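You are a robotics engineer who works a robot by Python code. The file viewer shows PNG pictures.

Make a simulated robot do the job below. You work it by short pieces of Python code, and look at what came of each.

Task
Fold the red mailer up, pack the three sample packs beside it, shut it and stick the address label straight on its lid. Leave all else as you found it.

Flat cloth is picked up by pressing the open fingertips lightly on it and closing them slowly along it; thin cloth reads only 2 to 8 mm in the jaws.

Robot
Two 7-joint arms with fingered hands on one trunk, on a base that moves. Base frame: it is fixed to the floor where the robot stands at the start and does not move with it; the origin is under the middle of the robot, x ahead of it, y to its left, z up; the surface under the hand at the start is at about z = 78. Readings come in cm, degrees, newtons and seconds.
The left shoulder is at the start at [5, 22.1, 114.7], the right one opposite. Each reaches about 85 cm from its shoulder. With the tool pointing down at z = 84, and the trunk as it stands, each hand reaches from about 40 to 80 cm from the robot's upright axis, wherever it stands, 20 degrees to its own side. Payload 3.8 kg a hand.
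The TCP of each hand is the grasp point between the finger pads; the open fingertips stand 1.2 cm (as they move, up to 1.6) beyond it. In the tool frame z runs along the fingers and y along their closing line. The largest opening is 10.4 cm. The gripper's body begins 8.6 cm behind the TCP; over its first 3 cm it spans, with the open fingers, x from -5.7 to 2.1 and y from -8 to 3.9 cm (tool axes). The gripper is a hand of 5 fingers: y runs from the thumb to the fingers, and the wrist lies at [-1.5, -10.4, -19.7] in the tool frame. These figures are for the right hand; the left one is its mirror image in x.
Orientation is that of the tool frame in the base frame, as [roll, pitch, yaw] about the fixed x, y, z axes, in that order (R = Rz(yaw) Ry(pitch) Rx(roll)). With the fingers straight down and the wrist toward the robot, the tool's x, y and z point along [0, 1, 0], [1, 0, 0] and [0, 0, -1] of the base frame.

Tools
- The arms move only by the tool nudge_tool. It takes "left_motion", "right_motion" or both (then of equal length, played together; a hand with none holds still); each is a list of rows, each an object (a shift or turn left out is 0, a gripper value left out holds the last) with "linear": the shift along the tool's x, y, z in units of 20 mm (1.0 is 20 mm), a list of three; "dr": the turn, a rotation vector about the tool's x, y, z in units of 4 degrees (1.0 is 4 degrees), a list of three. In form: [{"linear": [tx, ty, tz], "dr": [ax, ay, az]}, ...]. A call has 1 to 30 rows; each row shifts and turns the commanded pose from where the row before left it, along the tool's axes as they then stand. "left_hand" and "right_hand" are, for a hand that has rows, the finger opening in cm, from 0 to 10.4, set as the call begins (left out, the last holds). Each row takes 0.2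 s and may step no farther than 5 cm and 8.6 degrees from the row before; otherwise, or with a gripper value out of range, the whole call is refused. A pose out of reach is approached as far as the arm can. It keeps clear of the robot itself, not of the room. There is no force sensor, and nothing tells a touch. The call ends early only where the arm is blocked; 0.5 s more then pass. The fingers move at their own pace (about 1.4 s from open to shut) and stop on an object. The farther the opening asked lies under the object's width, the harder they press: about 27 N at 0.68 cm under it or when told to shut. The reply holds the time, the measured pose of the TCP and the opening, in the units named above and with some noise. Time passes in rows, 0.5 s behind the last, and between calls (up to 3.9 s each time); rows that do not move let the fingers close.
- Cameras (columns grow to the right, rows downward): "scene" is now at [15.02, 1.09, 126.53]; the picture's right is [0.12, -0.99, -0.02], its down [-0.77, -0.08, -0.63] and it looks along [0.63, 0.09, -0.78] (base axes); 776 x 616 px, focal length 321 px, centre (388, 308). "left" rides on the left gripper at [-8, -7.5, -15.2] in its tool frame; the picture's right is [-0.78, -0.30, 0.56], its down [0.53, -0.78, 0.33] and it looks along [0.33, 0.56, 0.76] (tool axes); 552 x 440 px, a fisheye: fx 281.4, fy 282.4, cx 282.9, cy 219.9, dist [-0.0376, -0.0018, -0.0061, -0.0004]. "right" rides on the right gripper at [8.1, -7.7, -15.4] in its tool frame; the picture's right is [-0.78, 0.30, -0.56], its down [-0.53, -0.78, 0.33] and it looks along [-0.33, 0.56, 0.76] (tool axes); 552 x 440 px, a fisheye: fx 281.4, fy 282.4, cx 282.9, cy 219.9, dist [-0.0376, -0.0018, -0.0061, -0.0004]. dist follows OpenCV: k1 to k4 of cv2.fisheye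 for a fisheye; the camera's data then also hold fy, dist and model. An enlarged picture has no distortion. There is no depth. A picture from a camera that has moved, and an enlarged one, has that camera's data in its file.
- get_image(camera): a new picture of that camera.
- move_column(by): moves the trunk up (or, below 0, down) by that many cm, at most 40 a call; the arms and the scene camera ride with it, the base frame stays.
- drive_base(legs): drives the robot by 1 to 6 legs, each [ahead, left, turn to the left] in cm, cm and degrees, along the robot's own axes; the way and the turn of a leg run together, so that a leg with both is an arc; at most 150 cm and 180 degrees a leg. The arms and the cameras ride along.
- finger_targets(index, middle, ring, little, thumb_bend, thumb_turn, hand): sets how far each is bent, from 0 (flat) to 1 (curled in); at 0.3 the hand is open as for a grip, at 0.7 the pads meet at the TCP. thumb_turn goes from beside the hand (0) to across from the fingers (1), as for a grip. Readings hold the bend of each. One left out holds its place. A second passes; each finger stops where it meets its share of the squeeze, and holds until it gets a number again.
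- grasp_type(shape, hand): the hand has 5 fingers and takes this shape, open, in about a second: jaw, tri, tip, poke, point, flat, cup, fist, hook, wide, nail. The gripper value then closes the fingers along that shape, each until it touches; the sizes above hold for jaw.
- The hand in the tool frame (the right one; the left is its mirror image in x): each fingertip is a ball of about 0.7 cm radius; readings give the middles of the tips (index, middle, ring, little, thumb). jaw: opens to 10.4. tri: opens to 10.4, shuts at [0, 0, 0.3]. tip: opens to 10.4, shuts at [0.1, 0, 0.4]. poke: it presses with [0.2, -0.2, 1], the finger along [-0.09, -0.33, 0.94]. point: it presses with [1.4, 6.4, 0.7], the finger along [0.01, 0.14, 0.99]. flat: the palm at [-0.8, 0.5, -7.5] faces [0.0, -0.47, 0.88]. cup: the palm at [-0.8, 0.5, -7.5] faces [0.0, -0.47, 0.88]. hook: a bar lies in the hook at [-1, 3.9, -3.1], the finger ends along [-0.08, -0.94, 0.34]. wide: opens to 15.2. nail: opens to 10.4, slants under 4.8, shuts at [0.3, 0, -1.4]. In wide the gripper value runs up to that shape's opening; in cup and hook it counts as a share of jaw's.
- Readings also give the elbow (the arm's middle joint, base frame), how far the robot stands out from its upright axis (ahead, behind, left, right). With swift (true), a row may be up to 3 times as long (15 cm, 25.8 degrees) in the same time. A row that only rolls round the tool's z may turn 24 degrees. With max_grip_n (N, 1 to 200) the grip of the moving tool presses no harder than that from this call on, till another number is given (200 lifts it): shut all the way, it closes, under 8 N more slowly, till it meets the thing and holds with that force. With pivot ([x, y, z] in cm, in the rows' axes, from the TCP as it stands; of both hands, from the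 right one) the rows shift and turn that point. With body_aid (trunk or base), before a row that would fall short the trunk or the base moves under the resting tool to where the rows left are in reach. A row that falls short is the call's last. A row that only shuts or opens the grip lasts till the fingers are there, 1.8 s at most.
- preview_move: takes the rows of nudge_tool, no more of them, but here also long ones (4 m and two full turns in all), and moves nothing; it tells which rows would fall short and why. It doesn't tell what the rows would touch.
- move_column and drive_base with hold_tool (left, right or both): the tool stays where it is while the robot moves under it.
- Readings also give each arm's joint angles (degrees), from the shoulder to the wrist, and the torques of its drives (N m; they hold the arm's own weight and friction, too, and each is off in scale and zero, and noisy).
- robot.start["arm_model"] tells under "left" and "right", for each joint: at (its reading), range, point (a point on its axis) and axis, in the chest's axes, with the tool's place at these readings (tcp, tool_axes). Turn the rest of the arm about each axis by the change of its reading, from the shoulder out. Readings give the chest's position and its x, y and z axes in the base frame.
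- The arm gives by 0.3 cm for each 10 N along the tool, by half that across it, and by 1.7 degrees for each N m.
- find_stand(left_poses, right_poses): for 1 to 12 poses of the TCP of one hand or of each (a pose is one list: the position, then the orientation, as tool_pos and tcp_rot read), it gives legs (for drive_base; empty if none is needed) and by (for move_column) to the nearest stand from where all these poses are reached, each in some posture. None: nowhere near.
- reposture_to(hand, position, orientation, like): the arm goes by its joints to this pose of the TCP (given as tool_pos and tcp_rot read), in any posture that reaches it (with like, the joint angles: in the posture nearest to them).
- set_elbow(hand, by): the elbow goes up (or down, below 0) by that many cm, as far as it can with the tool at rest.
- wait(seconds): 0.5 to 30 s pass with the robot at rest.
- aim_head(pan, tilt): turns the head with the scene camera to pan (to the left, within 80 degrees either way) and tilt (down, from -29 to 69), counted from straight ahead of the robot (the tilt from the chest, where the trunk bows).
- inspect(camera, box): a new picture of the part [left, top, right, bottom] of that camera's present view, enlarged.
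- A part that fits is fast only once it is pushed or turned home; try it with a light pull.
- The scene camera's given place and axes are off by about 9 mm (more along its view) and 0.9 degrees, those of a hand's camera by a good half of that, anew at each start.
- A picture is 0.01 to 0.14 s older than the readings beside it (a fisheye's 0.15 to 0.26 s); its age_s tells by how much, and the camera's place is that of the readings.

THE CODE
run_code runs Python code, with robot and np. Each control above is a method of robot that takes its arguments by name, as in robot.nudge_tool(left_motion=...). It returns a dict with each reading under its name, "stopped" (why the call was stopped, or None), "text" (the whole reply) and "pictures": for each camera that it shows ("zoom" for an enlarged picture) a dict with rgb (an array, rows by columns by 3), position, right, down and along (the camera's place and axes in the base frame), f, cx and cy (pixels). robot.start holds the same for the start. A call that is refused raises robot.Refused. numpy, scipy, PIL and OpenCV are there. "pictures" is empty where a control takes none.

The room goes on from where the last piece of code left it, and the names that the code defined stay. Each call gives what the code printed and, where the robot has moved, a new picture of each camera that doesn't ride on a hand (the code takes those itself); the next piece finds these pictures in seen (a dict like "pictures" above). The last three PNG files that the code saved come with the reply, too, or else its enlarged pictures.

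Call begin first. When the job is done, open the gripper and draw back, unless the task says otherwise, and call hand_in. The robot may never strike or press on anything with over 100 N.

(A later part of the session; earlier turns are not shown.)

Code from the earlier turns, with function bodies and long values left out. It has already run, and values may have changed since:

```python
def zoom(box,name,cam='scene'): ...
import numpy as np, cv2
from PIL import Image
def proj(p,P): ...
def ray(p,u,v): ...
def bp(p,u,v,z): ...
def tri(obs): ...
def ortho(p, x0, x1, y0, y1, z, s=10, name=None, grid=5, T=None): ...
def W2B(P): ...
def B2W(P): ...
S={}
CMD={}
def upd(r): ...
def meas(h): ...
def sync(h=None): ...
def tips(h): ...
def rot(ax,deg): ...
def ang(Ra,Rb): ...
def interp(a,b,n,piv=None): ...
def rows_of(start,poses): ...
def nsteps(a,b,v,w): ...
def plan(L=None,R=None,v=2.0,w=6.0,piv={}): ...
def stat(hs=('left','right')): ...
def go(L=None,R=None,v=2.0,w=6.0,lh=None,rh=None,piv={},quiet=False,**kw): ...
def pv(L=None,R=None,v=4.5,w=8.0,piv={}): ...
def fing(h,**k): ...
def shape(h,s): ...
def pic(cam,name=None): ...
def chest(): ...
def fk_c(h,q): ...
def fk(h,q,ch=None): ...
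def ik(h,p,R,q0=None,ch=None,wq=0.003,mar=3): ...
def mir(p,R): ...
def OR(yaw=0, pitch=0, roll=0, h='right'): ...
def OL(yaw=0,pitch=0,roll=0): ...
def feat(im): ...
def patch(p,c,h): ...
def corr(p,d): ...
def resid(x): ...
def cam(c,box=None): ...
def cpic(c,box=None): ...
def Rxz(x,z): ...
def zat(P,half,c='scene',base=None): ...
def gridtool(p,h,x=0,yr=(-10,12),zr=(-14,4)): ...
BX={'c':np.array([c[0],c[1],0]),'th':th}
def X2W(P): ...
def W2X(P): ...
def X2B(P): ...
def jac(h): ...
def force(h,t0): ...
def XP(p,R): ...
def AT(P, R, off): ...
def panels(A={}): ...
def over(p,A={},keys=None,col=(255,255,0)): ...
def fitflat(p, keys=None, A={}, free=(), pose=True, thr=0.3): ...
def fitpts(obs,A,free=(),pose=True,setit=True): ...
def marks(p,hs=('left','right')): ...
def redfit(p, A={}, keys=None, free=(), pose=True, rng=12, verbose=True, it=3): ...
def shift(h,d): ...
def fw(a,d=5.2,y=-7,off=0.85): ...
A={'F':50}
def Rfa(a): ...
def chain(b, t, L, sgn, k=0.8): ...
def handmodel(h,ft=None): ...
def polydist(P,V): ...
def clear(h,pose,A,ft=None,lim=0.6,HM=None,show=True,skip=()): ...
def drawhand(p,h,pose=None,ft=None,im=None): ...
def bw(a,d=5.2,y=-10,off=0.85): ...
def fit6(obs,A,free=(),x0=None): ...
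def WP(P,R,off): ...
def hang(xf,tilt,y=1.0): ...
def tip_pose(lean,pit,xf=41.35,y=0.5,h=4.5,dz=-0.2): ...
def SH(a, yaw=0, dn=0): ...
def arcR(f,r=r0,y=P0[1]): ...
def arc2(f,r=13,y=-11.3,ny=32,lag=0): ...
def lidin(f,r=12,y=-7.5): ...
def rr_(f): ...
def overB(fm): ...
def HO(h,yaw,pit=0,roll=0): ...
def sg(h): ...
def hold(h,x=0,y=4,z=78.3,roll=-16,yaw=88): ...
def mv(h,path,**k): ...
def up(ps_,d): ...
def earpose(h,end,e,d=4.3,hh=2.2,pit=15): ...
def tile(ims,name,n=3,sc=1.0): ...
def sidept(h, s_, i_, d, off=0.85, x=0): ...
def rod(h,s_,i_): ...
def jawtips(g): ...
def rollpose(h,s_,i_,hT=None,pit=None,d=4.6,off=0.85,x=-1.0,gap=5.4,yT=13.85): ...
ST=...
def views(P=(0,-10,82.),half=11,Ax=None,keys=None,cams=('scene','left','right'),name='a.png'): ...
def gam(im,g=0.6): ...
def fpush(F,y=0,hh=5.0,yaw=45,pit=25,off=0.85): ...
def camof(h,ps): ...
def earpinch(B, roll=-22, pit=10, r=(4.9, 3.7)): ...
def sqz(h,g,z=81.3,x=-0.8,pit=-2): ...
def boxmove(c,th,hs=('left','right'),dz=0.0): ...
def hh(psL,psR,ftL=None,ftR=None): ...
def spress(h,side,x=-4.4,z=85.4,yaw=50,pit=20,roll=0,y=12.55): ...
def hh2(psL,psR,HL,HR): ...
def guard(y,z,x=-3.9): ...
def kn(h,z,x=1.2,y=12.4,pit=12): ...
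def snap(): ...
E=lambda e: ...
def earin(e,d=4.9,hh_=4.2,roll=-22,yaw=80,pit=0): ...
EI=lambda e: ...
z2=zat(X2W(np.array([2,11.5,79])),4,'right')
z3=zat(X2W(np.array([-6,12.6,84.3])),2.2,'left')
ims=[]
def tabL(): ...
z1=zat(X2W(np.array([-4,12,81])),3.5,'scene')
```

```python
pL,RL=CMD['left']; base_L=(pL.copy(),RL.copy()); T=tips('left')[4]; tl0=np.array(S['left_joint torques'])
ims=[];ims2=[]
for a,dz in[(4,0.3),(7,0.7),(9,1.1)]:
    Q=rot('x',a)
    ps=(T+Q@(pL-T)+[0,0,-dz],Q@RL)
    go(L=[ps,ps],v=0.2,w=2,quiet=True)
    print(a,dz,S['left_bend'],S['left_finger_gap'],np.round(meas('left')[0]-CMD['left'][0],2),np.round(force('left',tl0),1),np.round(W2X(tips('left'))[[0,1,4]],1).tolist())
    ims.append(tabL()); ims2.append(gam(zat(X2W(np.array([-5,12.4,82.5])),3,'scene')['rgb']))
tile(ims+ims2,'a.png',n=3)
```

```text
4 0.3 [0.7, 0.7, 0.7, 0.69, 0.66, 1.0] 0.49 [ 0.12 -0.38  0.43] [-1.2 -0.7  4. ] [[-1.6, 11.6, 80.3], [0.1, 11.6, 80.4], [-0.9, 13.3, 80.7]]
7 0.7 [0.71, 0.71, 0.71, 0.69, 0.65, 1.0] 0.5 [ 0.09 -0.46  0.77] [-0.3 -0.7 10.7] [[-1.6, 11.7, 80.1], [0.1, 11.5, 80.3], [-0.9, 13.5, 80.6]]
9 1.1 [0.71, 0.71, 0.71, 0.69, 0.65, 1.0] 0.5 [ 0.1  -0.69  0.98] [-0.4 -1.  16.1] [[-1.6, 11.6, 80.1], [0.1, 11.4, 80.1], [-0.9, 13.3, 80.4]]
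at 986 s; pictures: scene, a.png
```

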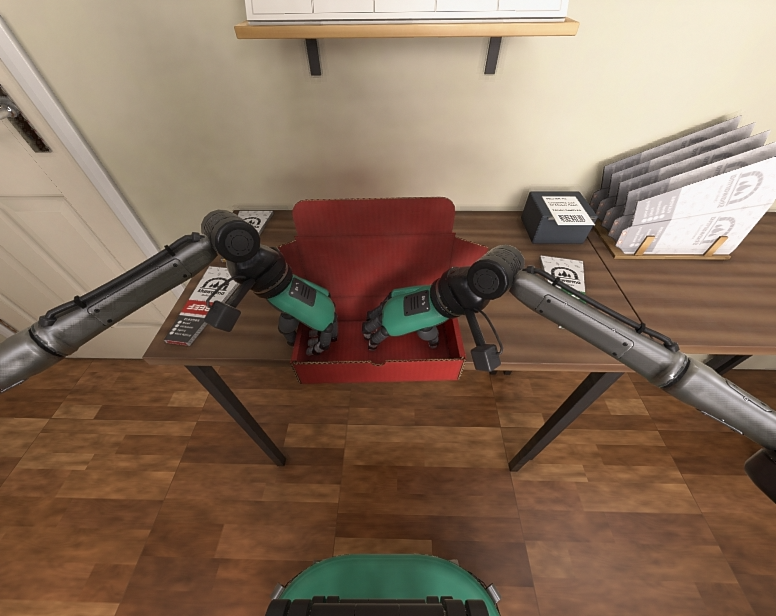

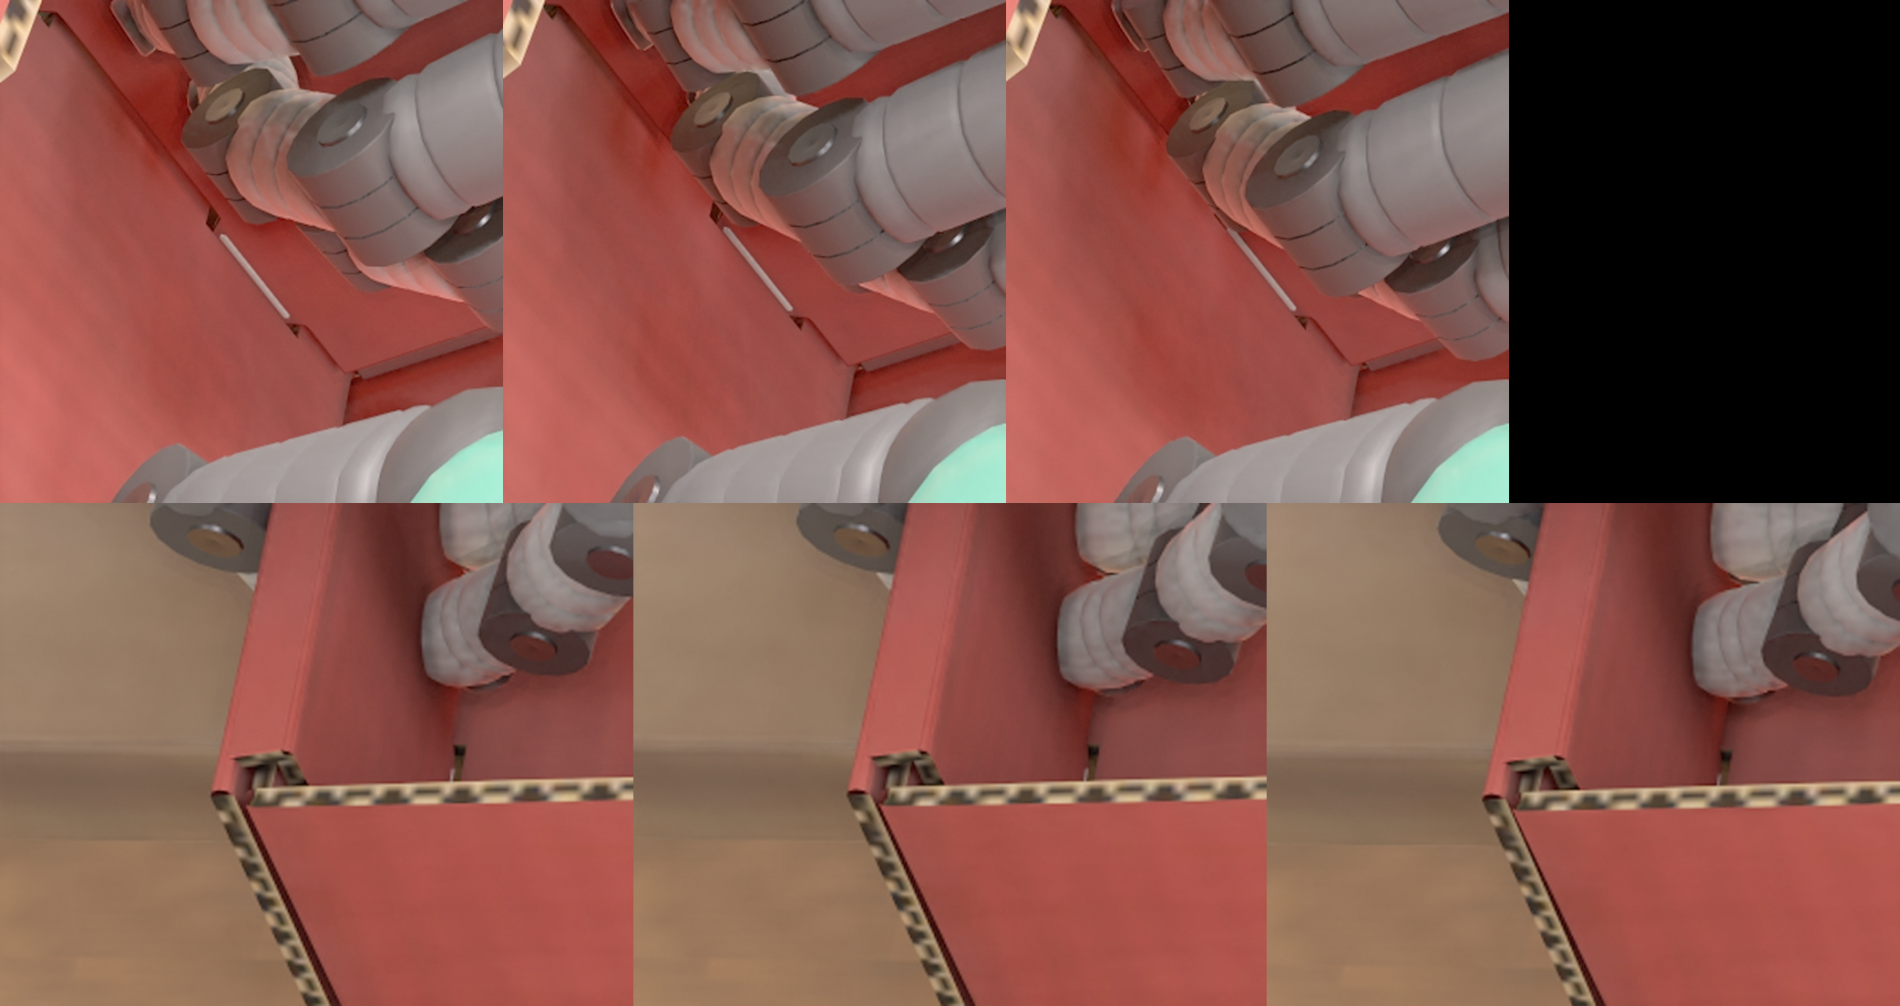

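```python
go(L=base_L,v=0.4,w=3,quiet=True)
go(R=[up(CMD['right'],[0,0,2]),up(CMD['right'],[-1,-1,14])],v=1.5,quiet=True)
A.update(sL=90,iL=178)
p=cpic('scene',[250,175,500,400]); redfit(p,A,['lid','tuck','F'],free=('F','B'),pose=True)
T_=boxmove((47.0,0.0),0.0,hs=('left',))
go(L=[up(CMD['left'],[0,0,0.1]),up(T_['left'],[0,0,0.1]),T_['left']],v=0.6,w=1)
BX['c']=np.array([47.0,0,0.]); BX['th']=0.0
shape('right','point'); upd(robot.wait(seconds=1.8)); tipR=np.array(S['right_fingertips'][0]); print(S['right_fingertips'])
p=cpic('scene',[250,160,500,380]); redfit(p,A,['lid','tuck','F'],free=('F','B'),pose=True,rng=25)
Image.fromarray(over(p,A,['lid','tuck','F','B','sL','iL','sR'])).save('a.png')
```

```text
n 105 med 0.38 c [42.91  0.88  0.  ] th 8.0 {'F': 88.2, 'B': 87.5}
left p [46.18 12.25 80.56] err [ 0.12 -0.18  0.01] angerr 0.5 gap 0.56 q [61.4, 33.6, -53.3, 79.9, 84.2, -82.8, -62.8]
[[1.26, 5.9, 0.35], [-1.04, -0.6, -5.82], [-2.39, -0.95, -6.28], [-3.73, -1.0, -6.71], [1.65, 3.08, -2.67]]
n 103 med 0.31 c [47.02 -0.12  0.  ] th 0.9 {'F': 88.5, 'B': 87.4}
at 995 s; pictures: scene, a.png
```

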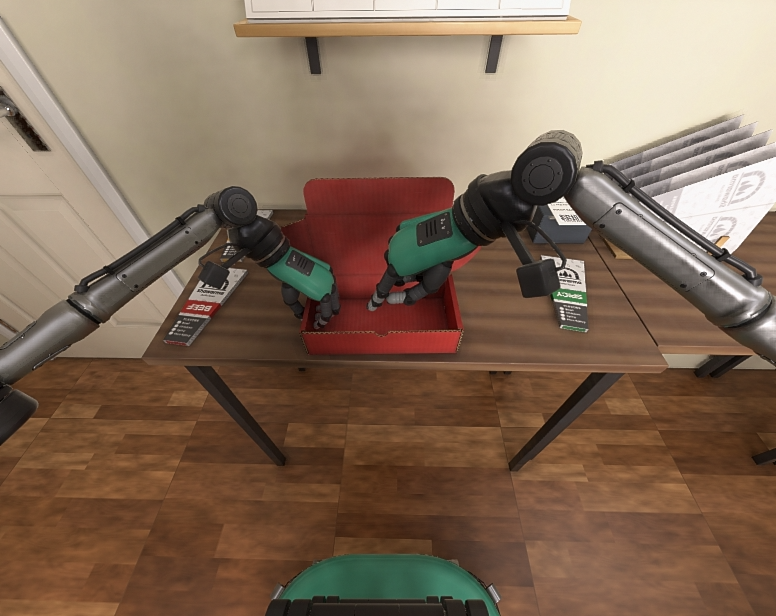

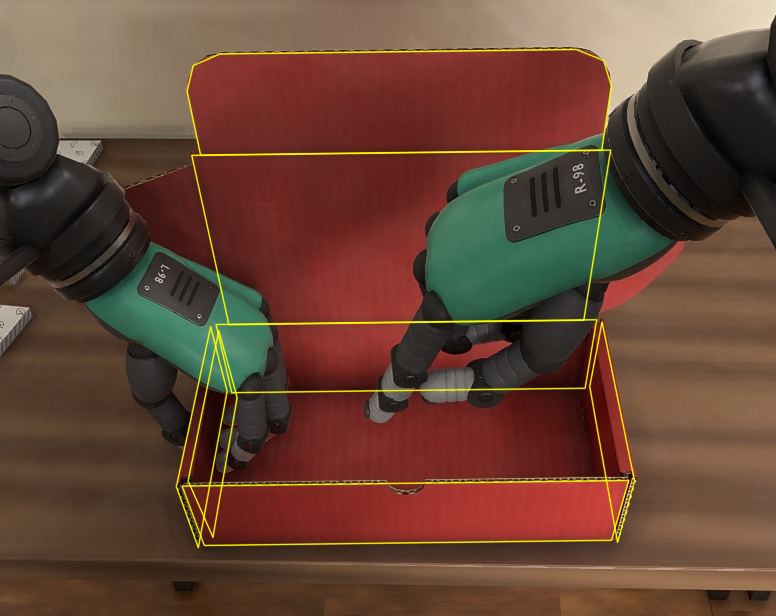

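```python
HL=handmodel('left'); HR=handmodel('right')
print(np.round(W2X(tips('left')),1))
res=[]
for x in (-4.6,-4.2,-3.8):
  for yaw in (84,90,96):
    for pit in (15,20,25,28):
      for roll in (-10,-4,2):
        ps=AT(np.array([x,11.45,78.9]),HO('right',yaw,pit,roll),tipR)
        c=clear('right',ps,A,lim=3,HM=HR,show=False,skip=('base','iL','sL','eFL','eBL')); c.pop('table',None)
        m=min([v[1] for v in c.values()]+[3]); d=hh2(meas('left'),ps,HL,HR)
        res.append((min(m,d[2]),x,yaw,pit,roll,c,d))
res.sort(key=lambda t:-t[0])
for r_ in res[:8]: print(r_)
```

```text
[[-1.5 11.5 80.2]
 [ 0.2 11.5 80.4]
 [ 2.  11.5 80.8]
 [ 3.4 10.6 81.6]
 [-0.6 13.3 80.6]]
(0.58, -4.2, 90, 25, -4, {'F': ('thumb1', 0.7), 'eFR': ('wrist', 1.1), 'eBR': ('wrist', 2.8), 'sR': ('wrist', 0.9), 'iR': ('wrist', 0.8)}, ('middle1', 'ring1', 0.58))
(0.5, -4.6, 90, 25, 2, {'F': ('thumb1', 0.5), 'eFR': ('wrist', 1.0), 'eBR': ('wrist', 2.2), 'sR': ('wrist', 0.6), 'iR': ('wrist', 0.5)}, ('middle1', 'ring1', 0.62))
(0.5, -3.8, 90, 25, -10, {'F': ('thumb1', 0.7), 'eFR': ('wrist', 1.2), 'sR': ('wrist', 1.0), 'iR': ('wrist', 0.9)}, ('middle1', 'ring1', 0.5))
(0.47, -4.2, 90, 25, 2, {'F': ('thumb1', 0.9), 'eFR': ('wrist', 1.1), 'eBR': ('wrist', 2.0), 'lid': ('wrist', 2.7), 'wR': ('wrist', 2.7), 'sR': ('wrist', 0.6), 'iR': ('wrist', 0.5)}, ('middle1', 'middle1', 0.47))
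(0.45, -3.8, 90, 25, -4, {'F': ('thumb1', 1.1), 'eFR': ('wrist', 1.2), 'eBR': ('wrist', 2.6), 'sR': ('wrist', 0.9), 'iR': ('wrist', 0.8)}, ('middle1', 'middle1', 0.45))
(0.3, -4.6, 90, 25, -4, {'F': ('thumb1', 0.3), 'eFR': ('wrist', 1.1), 'eBR': ('wrist', 2.9), 'sR': ('wrist', 0.9), 'iR': ('wrist', 0.8)}, ('middle1', 'ring1', 0.65))
(0.3, -4.2, 90, 25, -10, {'F': ('thumb1', 0.3), 'eFR': ('wrist', 1.2), 'sR': ('wrist', 1.0), 'iR': ('wrist', 0.9)}, ('middle1', 'ring1', 0.57))
(0.3, -3.8, 84, 25, 2, {'F': ('thumb1', 0.3), 'eFR': ('wrist', 0.8), 'eBR': ('wrist', 2.9), 'sR': ('wrist', 0.6), 'iR': ('wrist', 0.5)}, ('index1', 'index1', 0.46))
at 995 s; pictures: none, as the robot has not moved
```

```python
pL,RL=CMD['left']; C=tips('left')[[1,4]].mean(0); Q=rot('x',-9)
go(L=(C+Q@(pL-C),Q@RL),v=0.5,w=2,quiet=True); print(S['left_finger_gap'],np.round(W2X(tips('left')),1).tolist())
p=cpic('scene',[250,160,500,380]); redfit(p,A,['lid','tuck','F'],free=('F','B'),pose=True)
HL=handmodel('left')
RgR=HO('right',90,21,-3)
def guardR(y,z,x=-4.0): return AT(np.array([x,y,z]),RgR,tipR)
pth=[guardR(4,88),guardR(6,80.3),guardR(10.2,79.5),guardR(11.35,79.3)]
for q in pth: print(hh2(meas('left'),q,HL,HR),clear('right',q,A,lim=1.0,HM=HR,show=False))
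```

```text
0.5 [[-1.5, 11.4, 80.4], [0.2, 11.4, 80.5], [1.9, 11.4, 81.0], [3.4, 10.7, 81.9], [-0.8, 13.3, 80.4]]
n 104 med 0.35 c [47.28 -0.12  0.  ] th 1.5 {'F': 88.4, 'B': 87.4}
('index1', 'index3', 4.27) {}
('index2', 'index3', 3.47) {'F': ('thumb1', 0.9)}
('index2', 'index2', 0.96) {'base': ('index3', 0.7), 'F': ('thumb1', 0.9), 'table': ('index3', 0.9)}
('index1', 'index1', 0.54) {'base': ('index3', 0.5), 'F': ('thumb1', 0.9), 'eFL': ('index3', 0.5), 'sL': ('index3', 0.8), 'iL': ('index3', 0.0), 'table': ('index3', 0.7)}
at 997 s; pictures: scene, 1606_zoom.png
```

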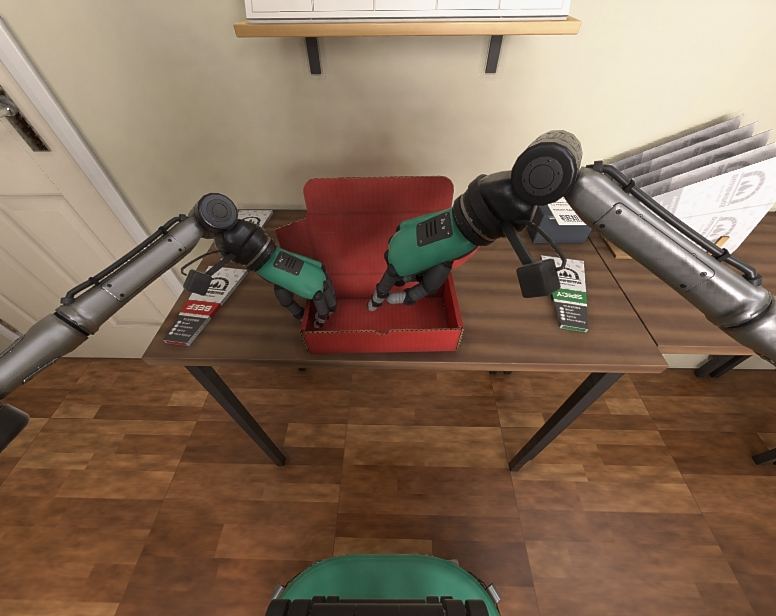

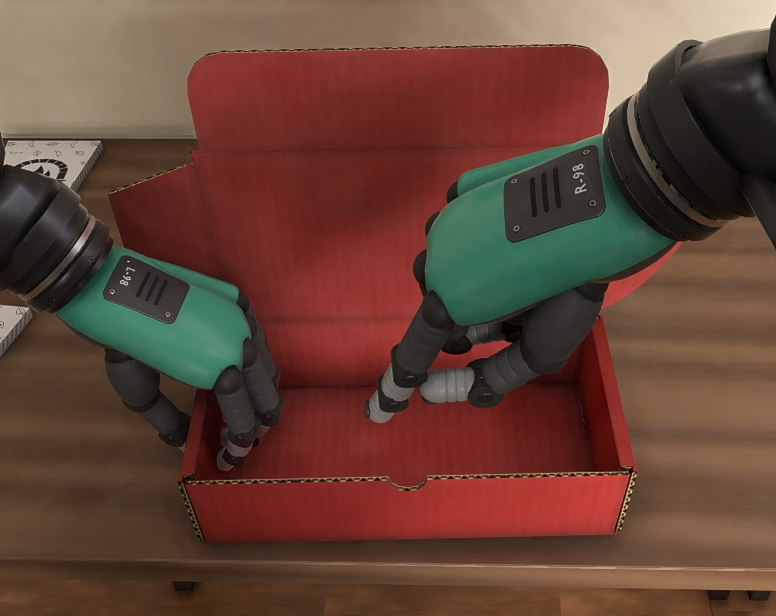

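```python
go(R=pth[:3],v=1.5,quiet=True); tr0=np.array(S['right_joint torques'])
go(R=[guardR(11.45,79.3)]*2,v=0.4,quiet=True); print(np.round(W2X(tips('right')[0]),2),np.round(force('right',tr0),1))
for z,y in((78.8,11.45),(78.3,11.35),(77.8,11.2)):
    go(R=[guardR(y,z)]*2,v=0.3,quiet=True); print(z,np.round(meas('right')[0]-CMD['right'][0],2),np.round(W2X(tips('right')[0]),2),np.round(force('right',tr0),1))
go(L=[CMD['left']]*2,lh=2.0,quiet=True); upd(robot.wait(seconds=0.6))
print(hh(meas('left'),meas('right')))
go(L=[up(CMD['left'],[0,0.3,5.5]),up(CMD['left'],[-1.5,4,12])],v=1.2,quiet=True)
shape('left','fist'); upd(robot.wait(seconds=1.8))
fing('left',thumb_bend=0.2,thumb_turn=0.3); upd(robot.wait(seconds=1.5))
print(np.round(W2X(tips('right')[0]),2),np.round(force('right',tr0),1))
HL=handmodel('left')
p=cpic('scene',[250,160,500,380]); redfit(p,A,['lid','tuck','F'],free=('F','B'),pose=True)
for z in (88,85.5,84.9): print(hh2(kn('left',z,x=-0.2),meas('right'),HL,HR),clear('left',kn('left',z,x=-0.2),A,lim=1.2,HM=HL,show=False))
z3=zat(X2W(np.array([0,12,81])),7,'scene'); Image.fromarray(over(z3,A,['sL','iL'])).save('a.png')
```

```text
[-3.7  11.18 79.62] [ 0.1 -5.1  2.1]
78.8 [ 0.2  -0.2   0.29] [-3.9  11.2  79.65] [ 0.2 -7.1  3.8]
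78.3 [ 0.27 -0.28  0.21] [-3.96 11.33 79.01] [ 0.2 -9.2  3.9]
77.8 [ 0.3  -0.15  0.41] [-3.9  11.37 78.92] [ 0.  -8.3  6.5]
('index2', 'index1', 0.32)
[-3.91 11.36 78.65] [ 0.  -2.8  7.4]
n 101 med 0.46 c [46.64 -0.02  0.  ] th -1.8 {'F': 88.7, 'B': 87.2}
('middle1', 'middle1', 4.26) {}
('index1', 'index1', 3.54) {'eBL': ('ring2', 1.1), 'sL': ('middle2', 0.2), 'iL': ('middle2', 0.2)}
('index1', 'index1', 3.19) {'eFL': ('index2', 0.8), 'eBL': ('ring2', 0.5), 'sL': ('middle2', -0.4), 'iL': ('middle2', -0.4)}
at 1017 s; pictures: scene, a.png
```

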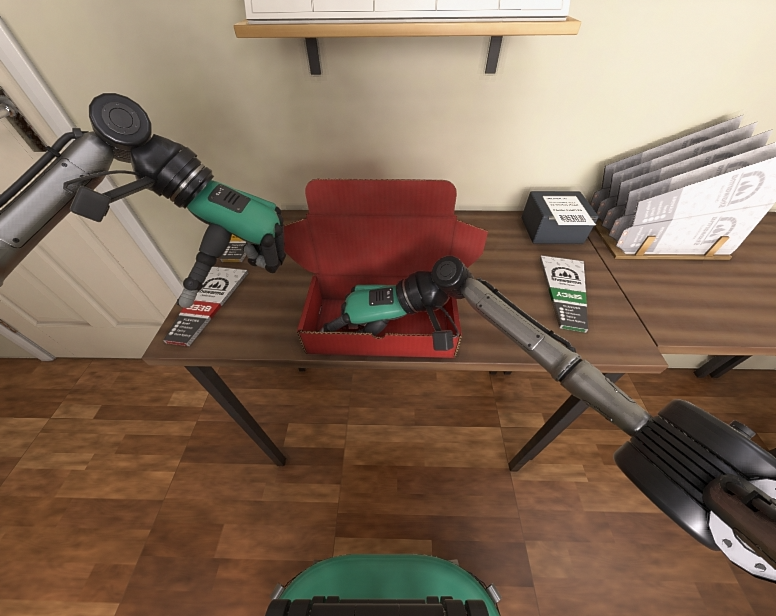

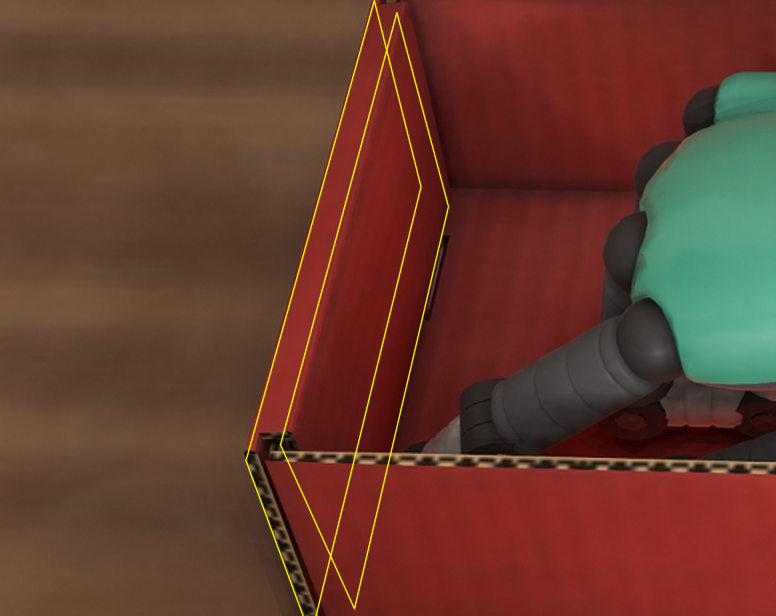

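```python
def snapL():
    return gam(zat(X2W(np.array([3.45,12.3,78.1])),1.8,'scene')['rgb'],0.5)[130:490,230:550], zat(X2W(np.array([-6,12.6,84.4])),1.6,'scene')['rgb'][130:490,230:550]
S_=[snapL()]
go(L=[kn('left',89,x=-0.2,y=12.65),kn('left',86.2,x=-0.2,y=12.65)],v=1.5,quiet=True); tl0=np.array(S['left_joint torques'])
for z in (85.3,84.6,83.9,83.4):
    go(L=[kn('left',z,x=-0.2,y=12.65)]*2,v=0.3,quiet=True)
    pm,Rm=meas('left'); c=W2X(pm+Rm@[0.3,0.75,-3.85]); f=force('left',tl0)
    print(z,np.round(pm-CMD['left'][0],2),np.round(c,2),np.round(f,1))
    if np.linalg.norm(f)>27: break
S_.append(snapL())
go(L=[kn('left',86.5,x=-0.2,y=12.65),up(kn('left',91,x=-0.2),[-2,5,0])],v=0.8,quiet=True)
go(R=[guardR(11.2,78.6),guardR(11.0,79.6),guardR(9.5,80.3)],v=0.3,quiet=True)
p=cpic('scene',[250,160,500,380]); redfit(p,A,['lid','tuck','F'],free=('F','B'),pose=True)
S_.append(snapL())
tile([s[0] for s in S_]+[s[1] for s in S_],'a.png',n=len(S_))
```

```text
85.3 [-0.01 -0.35  0.4 ] [-0.23 12.3  85.7 ] [ 0.9 -1.4  3.9]
84.6 [-0.03 -0.38  0.92] [-0.27 12.29 85.52] [ 0.3 -2.6 12.7]
83.9 [ 0.1  -0.52  1.56] [-0.16 12.18 85.47] [-0.2 -4.2 20.4]
83.4 [ 0.18 -0.62  1.97] [-0.11 12.08 85.38] [-0.  -5.8 24.2]
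n 93 med 0.30 c [46.67  0.14  0.  ] th -2.1 {'F': 88.4, 'B': 87.4}
at 1029 s; pictures: scene, a.png
```

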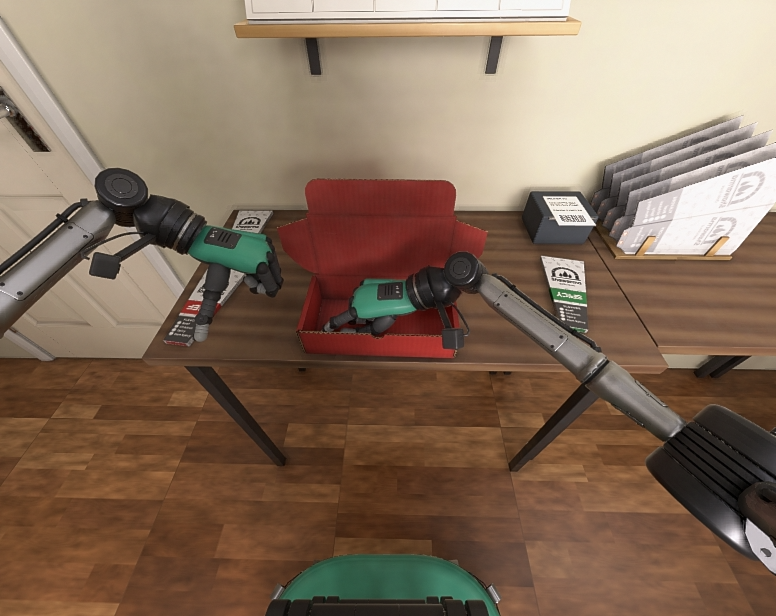

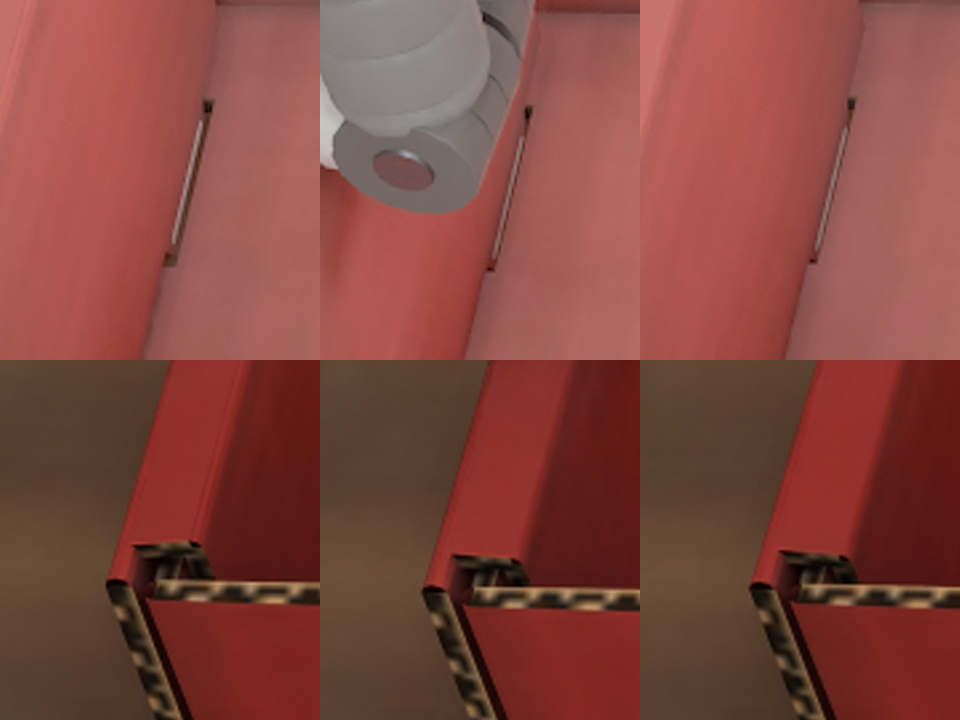

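```python
A.update(sL=90,iL=180,eBL=90,eFL=90,eBR=90,eFR=90)
go(R=[guardR(6,81),guardR(2,91),(np.array([40,-27,96.]),HO('right',70,10,0))],L=[up(CMD['left'],[0,0,2]),up(CMD['left'],[0,0,3]),(np.array([38,27,98.]),HO('left',70,10,0))],v=2.5,quiet=True)
shape('right','jaw'); shape('left','jaw'); upd(robot.wait(seconds=1.5))
print(S['stands out'],S['robot x, y, heading'],chest()[0],S['trunk travel left (down, up)'])
print('shoulders',fk('left',S['left_joint angles'])[2][1],fk('right',S['right_joint angles'])[2][1])
p=cpic('scene',[250,160,500,380]); redfit(p,A,['lid','tuck','F','wR'],free=('F','B'),pose=True)
Image.fromarray(p['rgb']).save('a.png')
pl=cpic('left'); pr=cpic('right'); tile([pl['rgb'],pr['rgb']],'b.png',n=2)
```

```text
[53.3, 38.4, 57.6, 57.1] [-2.25, 41.85, -17.5] [ -5.13  -0.13 113.98] [-21.5, 24.2]
shoulders [ -1.21  21.98 113.38] [ -1.19 -22.24 113.38]
n 120 med 0.28 c [46.67  0.05  0.  ] th -2.0 {'F': 88.3, 'B': 87.2}
at 1037 s; pictures: scene, a.png, b.png
```

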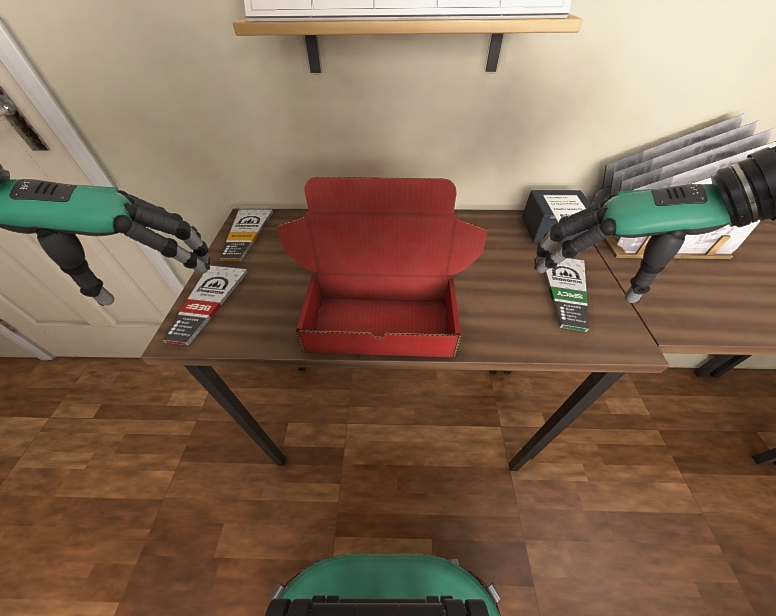

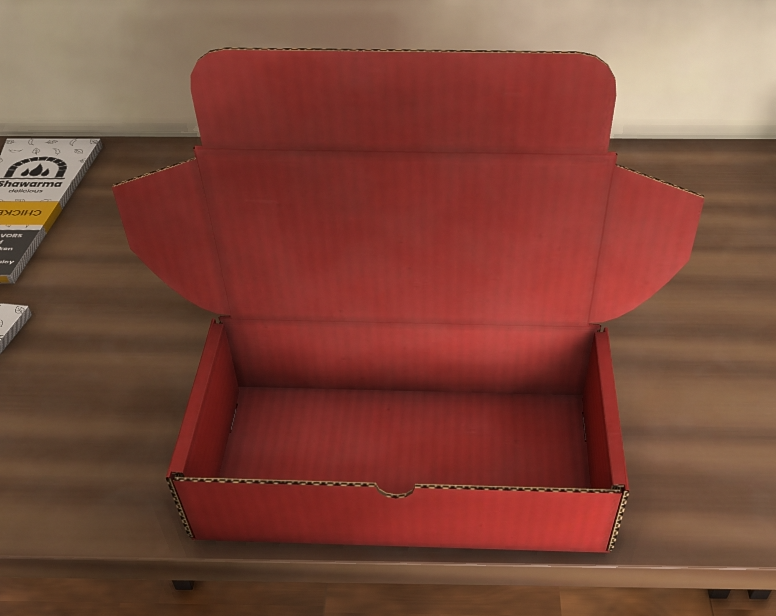

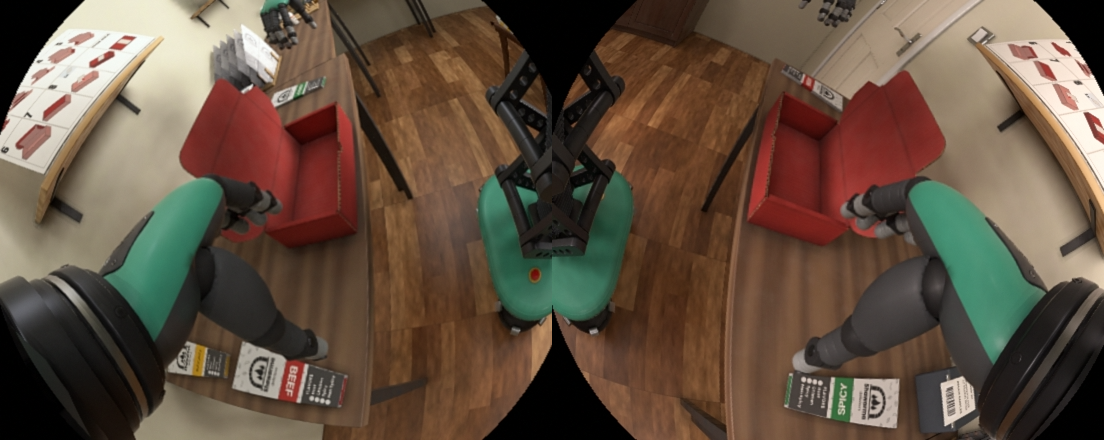

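```python
upd(robot.aim_head(pan=0,tilt=0)); upd(robot.wait(seconds=0.5))
p=cpic('scene'); 
uv=proj(p,W2B(np.array([[78,22,116],[78,-26,116],[84,22,146],[84,-26,146.]]))); print(uv)
b=[uv[:,0].min(),uv[:,1].min(),uv[:,0].max(),uv[:,1].max()]
z=cpic('scene',b); Image.fromarray(z['rgb']).save('a.png')
b2=[b[0],(b[1]+b[3])/2-5,(b[0]+b[2])/2+15,b[3]]; z=cpic('scene',b2); Image.fromarray(z['rgb']).save('b.png')
upd(robot.aim_head(pan=0,tilt=40)); upd(robot.wait(seconds=0.5))
```

```text
[[278.86 337.8 ]
 [506.   337.74]
 [280.91 195.95]
 [503.55 194.9 ]]
at 1045 s; pictures: scene, a.png, b.png
```

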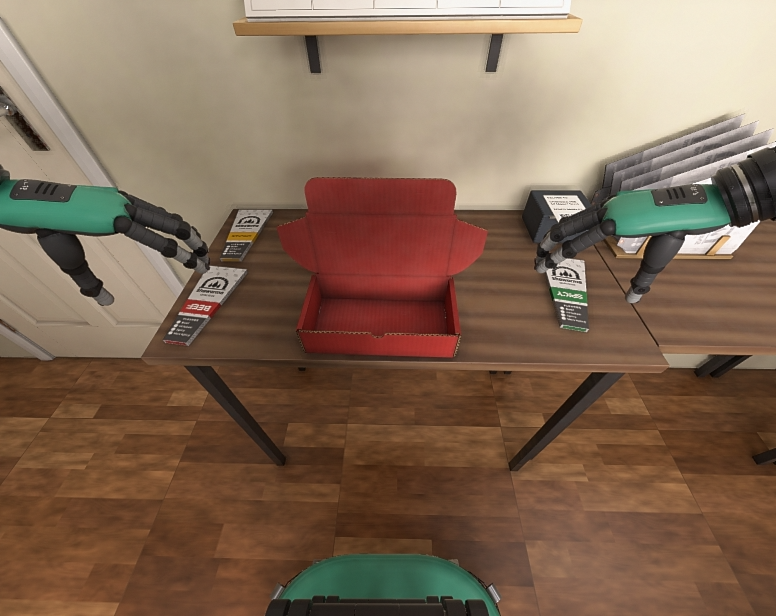

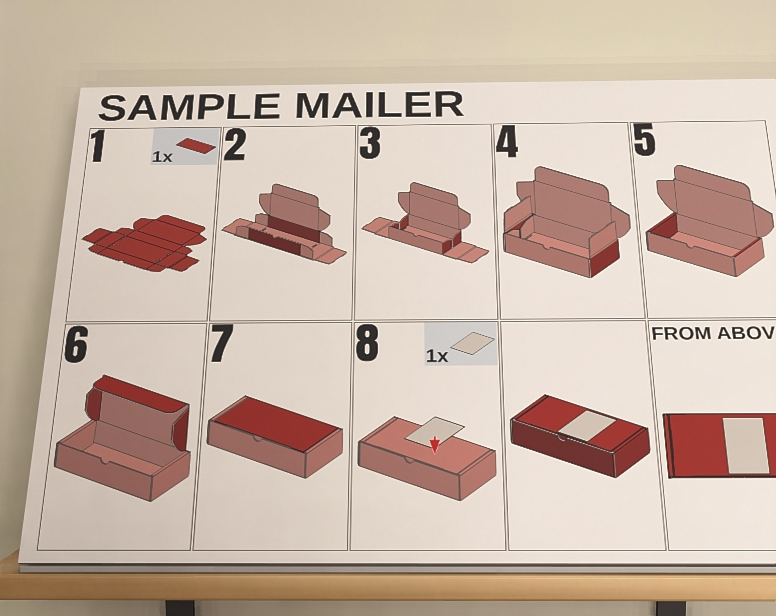

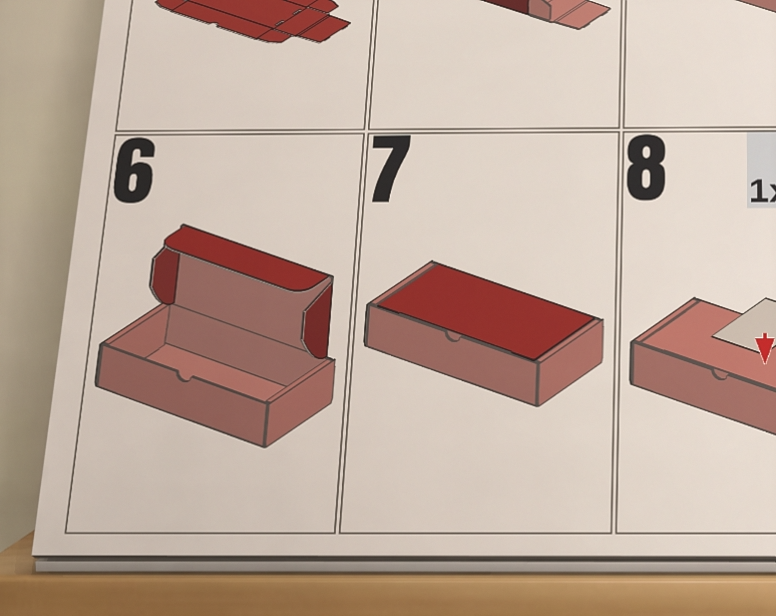

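```python
pr=zat(np.array([55,-37,79.1]),14,'right'); pl=zat(np.array([53,35,79.1]),14,'left')
o1=ortho(pr,42,70,-47,-29,79.1,s=25,T=W2B); o2=ortho(pl,39,67,26,44,79.1,s=25,T=W2B)
tile([o1,o2],'a.png',n=2)
```

```text
at 1047 s; pictures: a.png
```

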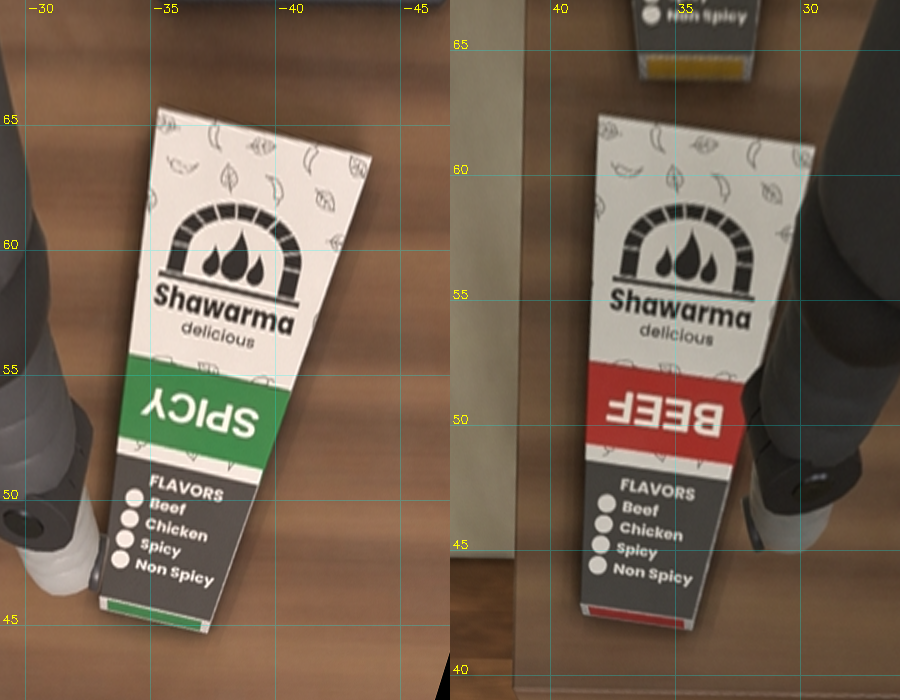

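```python
def packinfo(far1,far2,near1,near2):
    f=(np.array(far1)+far2)/2; n=(np.array(near1)+near2)/2; L=np.linalg.norm(f-n); a=np.linalg.norm(np.array(near1)-near2); b=np.linalg.norm(np.array(far1)-far2)
    s=L*(a+2*b)/(3*(a+b)); u=(f-n)/L; return n+u*s, np.degrees(np.arctan2(u[1],u[0])), L, s
SP=packinfo((65.7,-35.35),(63.75,-43.85),(46.15,-33.0),(45.15,-37.35)); BF=packinfo((62.4,38.05),(61.15,29.4),(42.85,38.75),(42.25,34.3)); print(SP,BF)
go(R=CMD['right'],rh=8.0,max_grip_n=200,quiet=True); upd(robot.wait(seconds=1.0)); print(S['right_fingertips'])
HR=handmodel('right')
for x in (-0.8,-0.4,0,0.4):
    ps=XP(np.array([x,-1.05,79.4]),HO('right',0,0)); print(x,clear('right',ps,A,lim=1.2,HM=HR,show=False),round(ik('right',*ps)[1],2))
pk=(np.array([*SP[0],79.2]),HO('right',90+SP[1],0)); print(clear('right',pk,A,lim=1.2,HM=HR,show=False)); q,e,J=ik('right',*pk); print(np.round(q),e,np.round(J,0))
z=zat(np.array([68,-60,88.]),22,'scene'); Image.fromarray(z['rgb']).save('a.png')
```

```text
(array([ 56.21, -37.63]), np.float64(-13.060410959566724), np.float64(19.581528285606307), np.float64(10.844612489246362)) (array([53.19, 34.98]), np.float64(-8.286505367439242), np.float64(19.427831196507757), np.float64(10.7539692787565))
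[[0.69, 4.7, 0.39], [-1.1, 4.69, 0.34], [-2.71, 4.82, 0.02], [-4.3, 4.85, -1.49], [0.04, -4.88, 0.32]]
-0.8 {'base': ('index3', 0.2), 'F': ('thumb2', -0.8), 'B': ('middle1', 0.3), 'lid': ('middle1', 0.7), 'table': ('index3', 0.4)} 0.01
-0.4 {'base': ('index3', 0.2), 'F': ('thumb2', -0.4), 'B': ('middle1', -0.1), 'lid': ('middle1', 0.4), 'table': ('index3', 0.4)} 0.01
0 {'base': ('index3', 0.2), 'F': ('thumb2', 0.0), 'B': ('middle1', -0.5), 'lid': ('middle1', 0.0), 'table': ('index3', 0.4)} 0.01
0.4 {'base': ('index3', 0.2), 'F': ('thumb2', 0.4), 'B': ('middle1', -0.9), 'lid': ('middle1', -0.3), 'table': ('index3', 0.4)} 0.01
{'table': ('index3', 0.2), 'spicy': ('thumb3', -0.8)}
[  80.   28.  -45.   11.   89.  -85. -102.] 1.104661894619511 [[ -1. -15. 113.]
 [ -1. -22. 113.]
 [  6. -26. 111.]
 [ 25. -34. 107.]
 [ 33. -40. 103.]
 [ 54. -47.  99.]
 [ 55. -44.  95.]]
at 1053 s; pictures: scene, a.png
```

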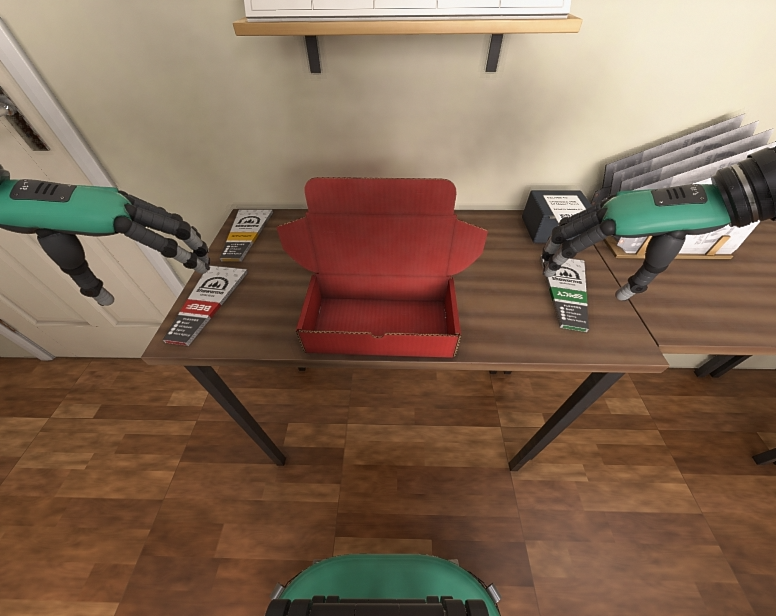

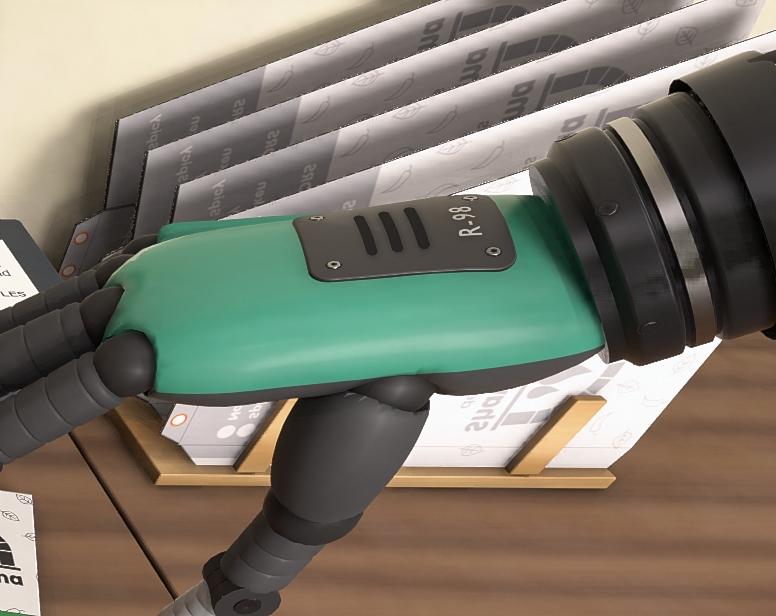

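```python
def gp(info,s=6.3):
    c,a,L,s0=info; u=np.array([np.cos(np.radians(a)),np.sin(np.radians(a))]); return c+u*(s-s0)
for g in (5.8,6.5):
    go(R=CMD['right'],rh=g,quiet=True); upd(robot.wait(seconds=0.8)); HR=handmodel('right'); print(S['right_fingertips'])
    for x in (-0.6,-0.3,0):
        ps=XP(np.array([x,3.5,79.4]),HO('right',0,0)); print(g,x,clear('right',ps,A,lim=1.2,HM=HR,show=False),round(ik('right',*ps)[1],2))
pk=(np.array([*gp(SP),79.2]),HO('right',90+SP[1],0)); q,e,J=ik('right',*pk); print(pk[0],np.round(q),e)
pk=(np.array([*gp(BF),79.2]),HO('left',90-BF[1],0)); q,e,J=ik('left',*pk); print(pk[0],np.round(q),e)
pr=meas('right'); z=zat(pr[0]+pr[1]@[0,0,-4],8,'scene'); Image.fromarray(drawhand(z,'right')).save('a.png')
```

```text
[[0.59, 3.64, 0.46], [-1.14, 3.6, 0.35], [-2.66, 3.81, -0.05], [-4.28, 3.91, -1.2], [0.01, -3.66, 0.3]]
5.8 -0.6 {'base': ('index3', 0.1), 'F': ('thumb1', 0.2), 'B': ('middle1', 0.5), 'lid': ('middle1', 1.0), 'table': ('index3', 0.3)} 0.01
5.8 -0.3 {'base': ('index3', 0.1), 'F': ('thumb1', 0.5), 'B': ('middle1', 0.2), 'lid': ('middle1', 0.8), 'table': ('index3', 0.3)} 0.01
5.8 0 {'base': ('index3', 0.1), 'F': ('thumb1', 0.8), 'B': ('middle1', -0.1), 'lid': ('middle1', 0.5), 'table': ('index3', 0.3)} 0.01
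[[0.59, 4.01, 0.45], [-1.13, 3.92, 0.4], [-2.74, 3.91, -0.04], [-4.36, 4.2, -1.22], [0.01, -4.02, 0.32]]
6.5 -0.6 {'base': ('index3', 0.1), 'F': ('thumb2', -0.0), 'B': ('middle1', 0.4), 'lid': ('middle1', 0.9), 'table': ('index3', 0.3)} 0.01
6.5 -0.3 {'base': ('index3', 0.1), 'F': ('thumb2', 0.3), 'B': ('middle1', 0.1), 'lid': ('middle1', 0.6), 'table': ('index3', 0.3)} 0.01
6.5 0 {'base': ('index3', 0.1), 'F': ('thumb2', 0.6), 'B': ('middle1', -0.2), 'lid': ('middle1', 0.4), 'table': ('index3', 0.3)} 0.01
[ 51.79 -36.6   79.2 ] [ 64.  43. -43.  45.  95. -84. -87.] 0.008632924810040746
[48.78 35.62 79.2 ] [  67.   41.  -47.   43.   95.  -95. -104.] 0.011175585750458952
at 1060 s; pictures: scene, a.png
```

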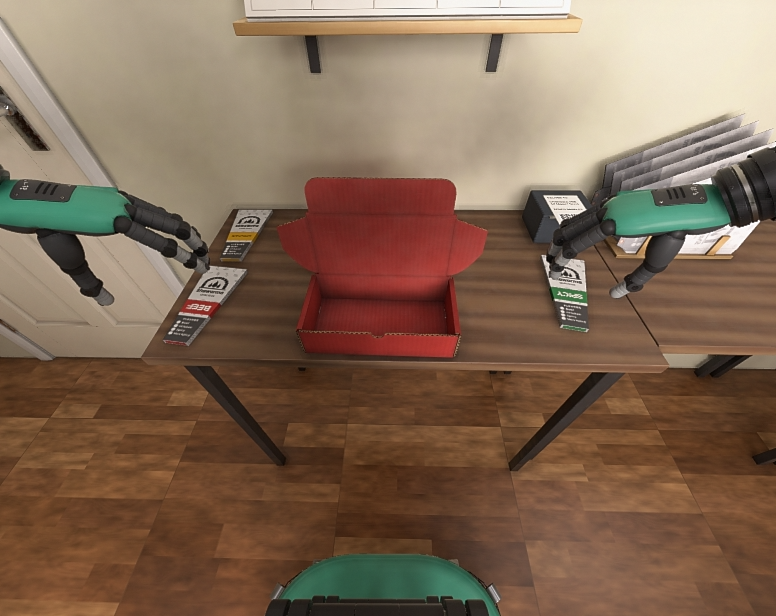

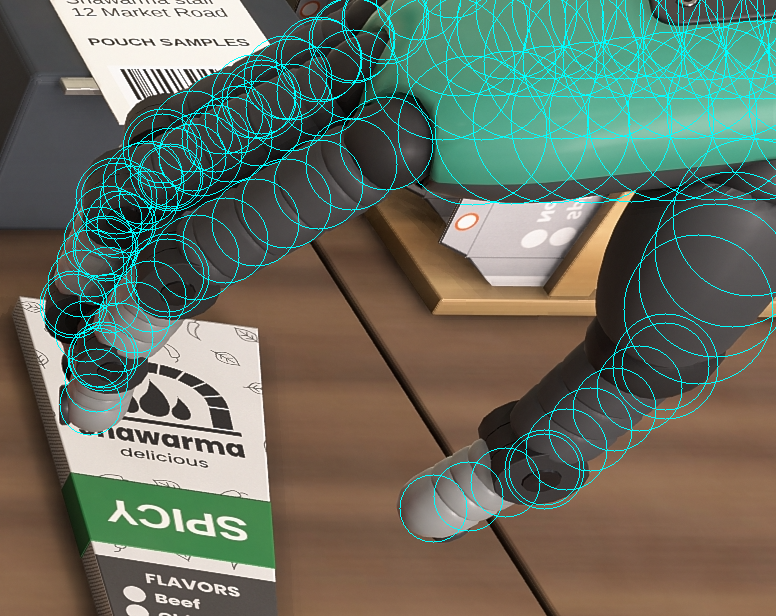

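```python
go(R=CMD['right'],rh=8.0,quiet=True)
sG=5.3
pk=(np.array([*gp(SP,sG),79.3]),HO('right',90+SP[1]+6.0,0))
go(R=[up(pk,[-3,2,10]),up(pk,[0,0,4]),up(pk,[0,0,0.5])],v=2,quiet=True); tr0=np.array(S['right_joint torques'])
go(R=[pk,pk],v=0.4); print(np.round(force('right',tr0),1),np.round(tips('right'),2))
tile([zat(pk[0],8,c)['rgb'] for c in ('scene','right','left')],'a.png',n=3)
```

```text
right p [ 50.89 -36.4   79.36] err [ 0.08 -0.02  0.06] angerr 0.4 gap 7.92 q [63.0, 41.7, -38.9, 45.6, 91.5, -88.5, -91.6]
[-0.4 -0.1 -0.7] [[ 50.86 -31.62  78.97]
 [ 52.57 -31.99  78.96]
 [ 54.24 -32.07  79.35]
 [ 55.7  -32.17  80.79]
 [ 50.3  -41.18  78.99]]
at 1068 s; pictures: scene, a.png
```

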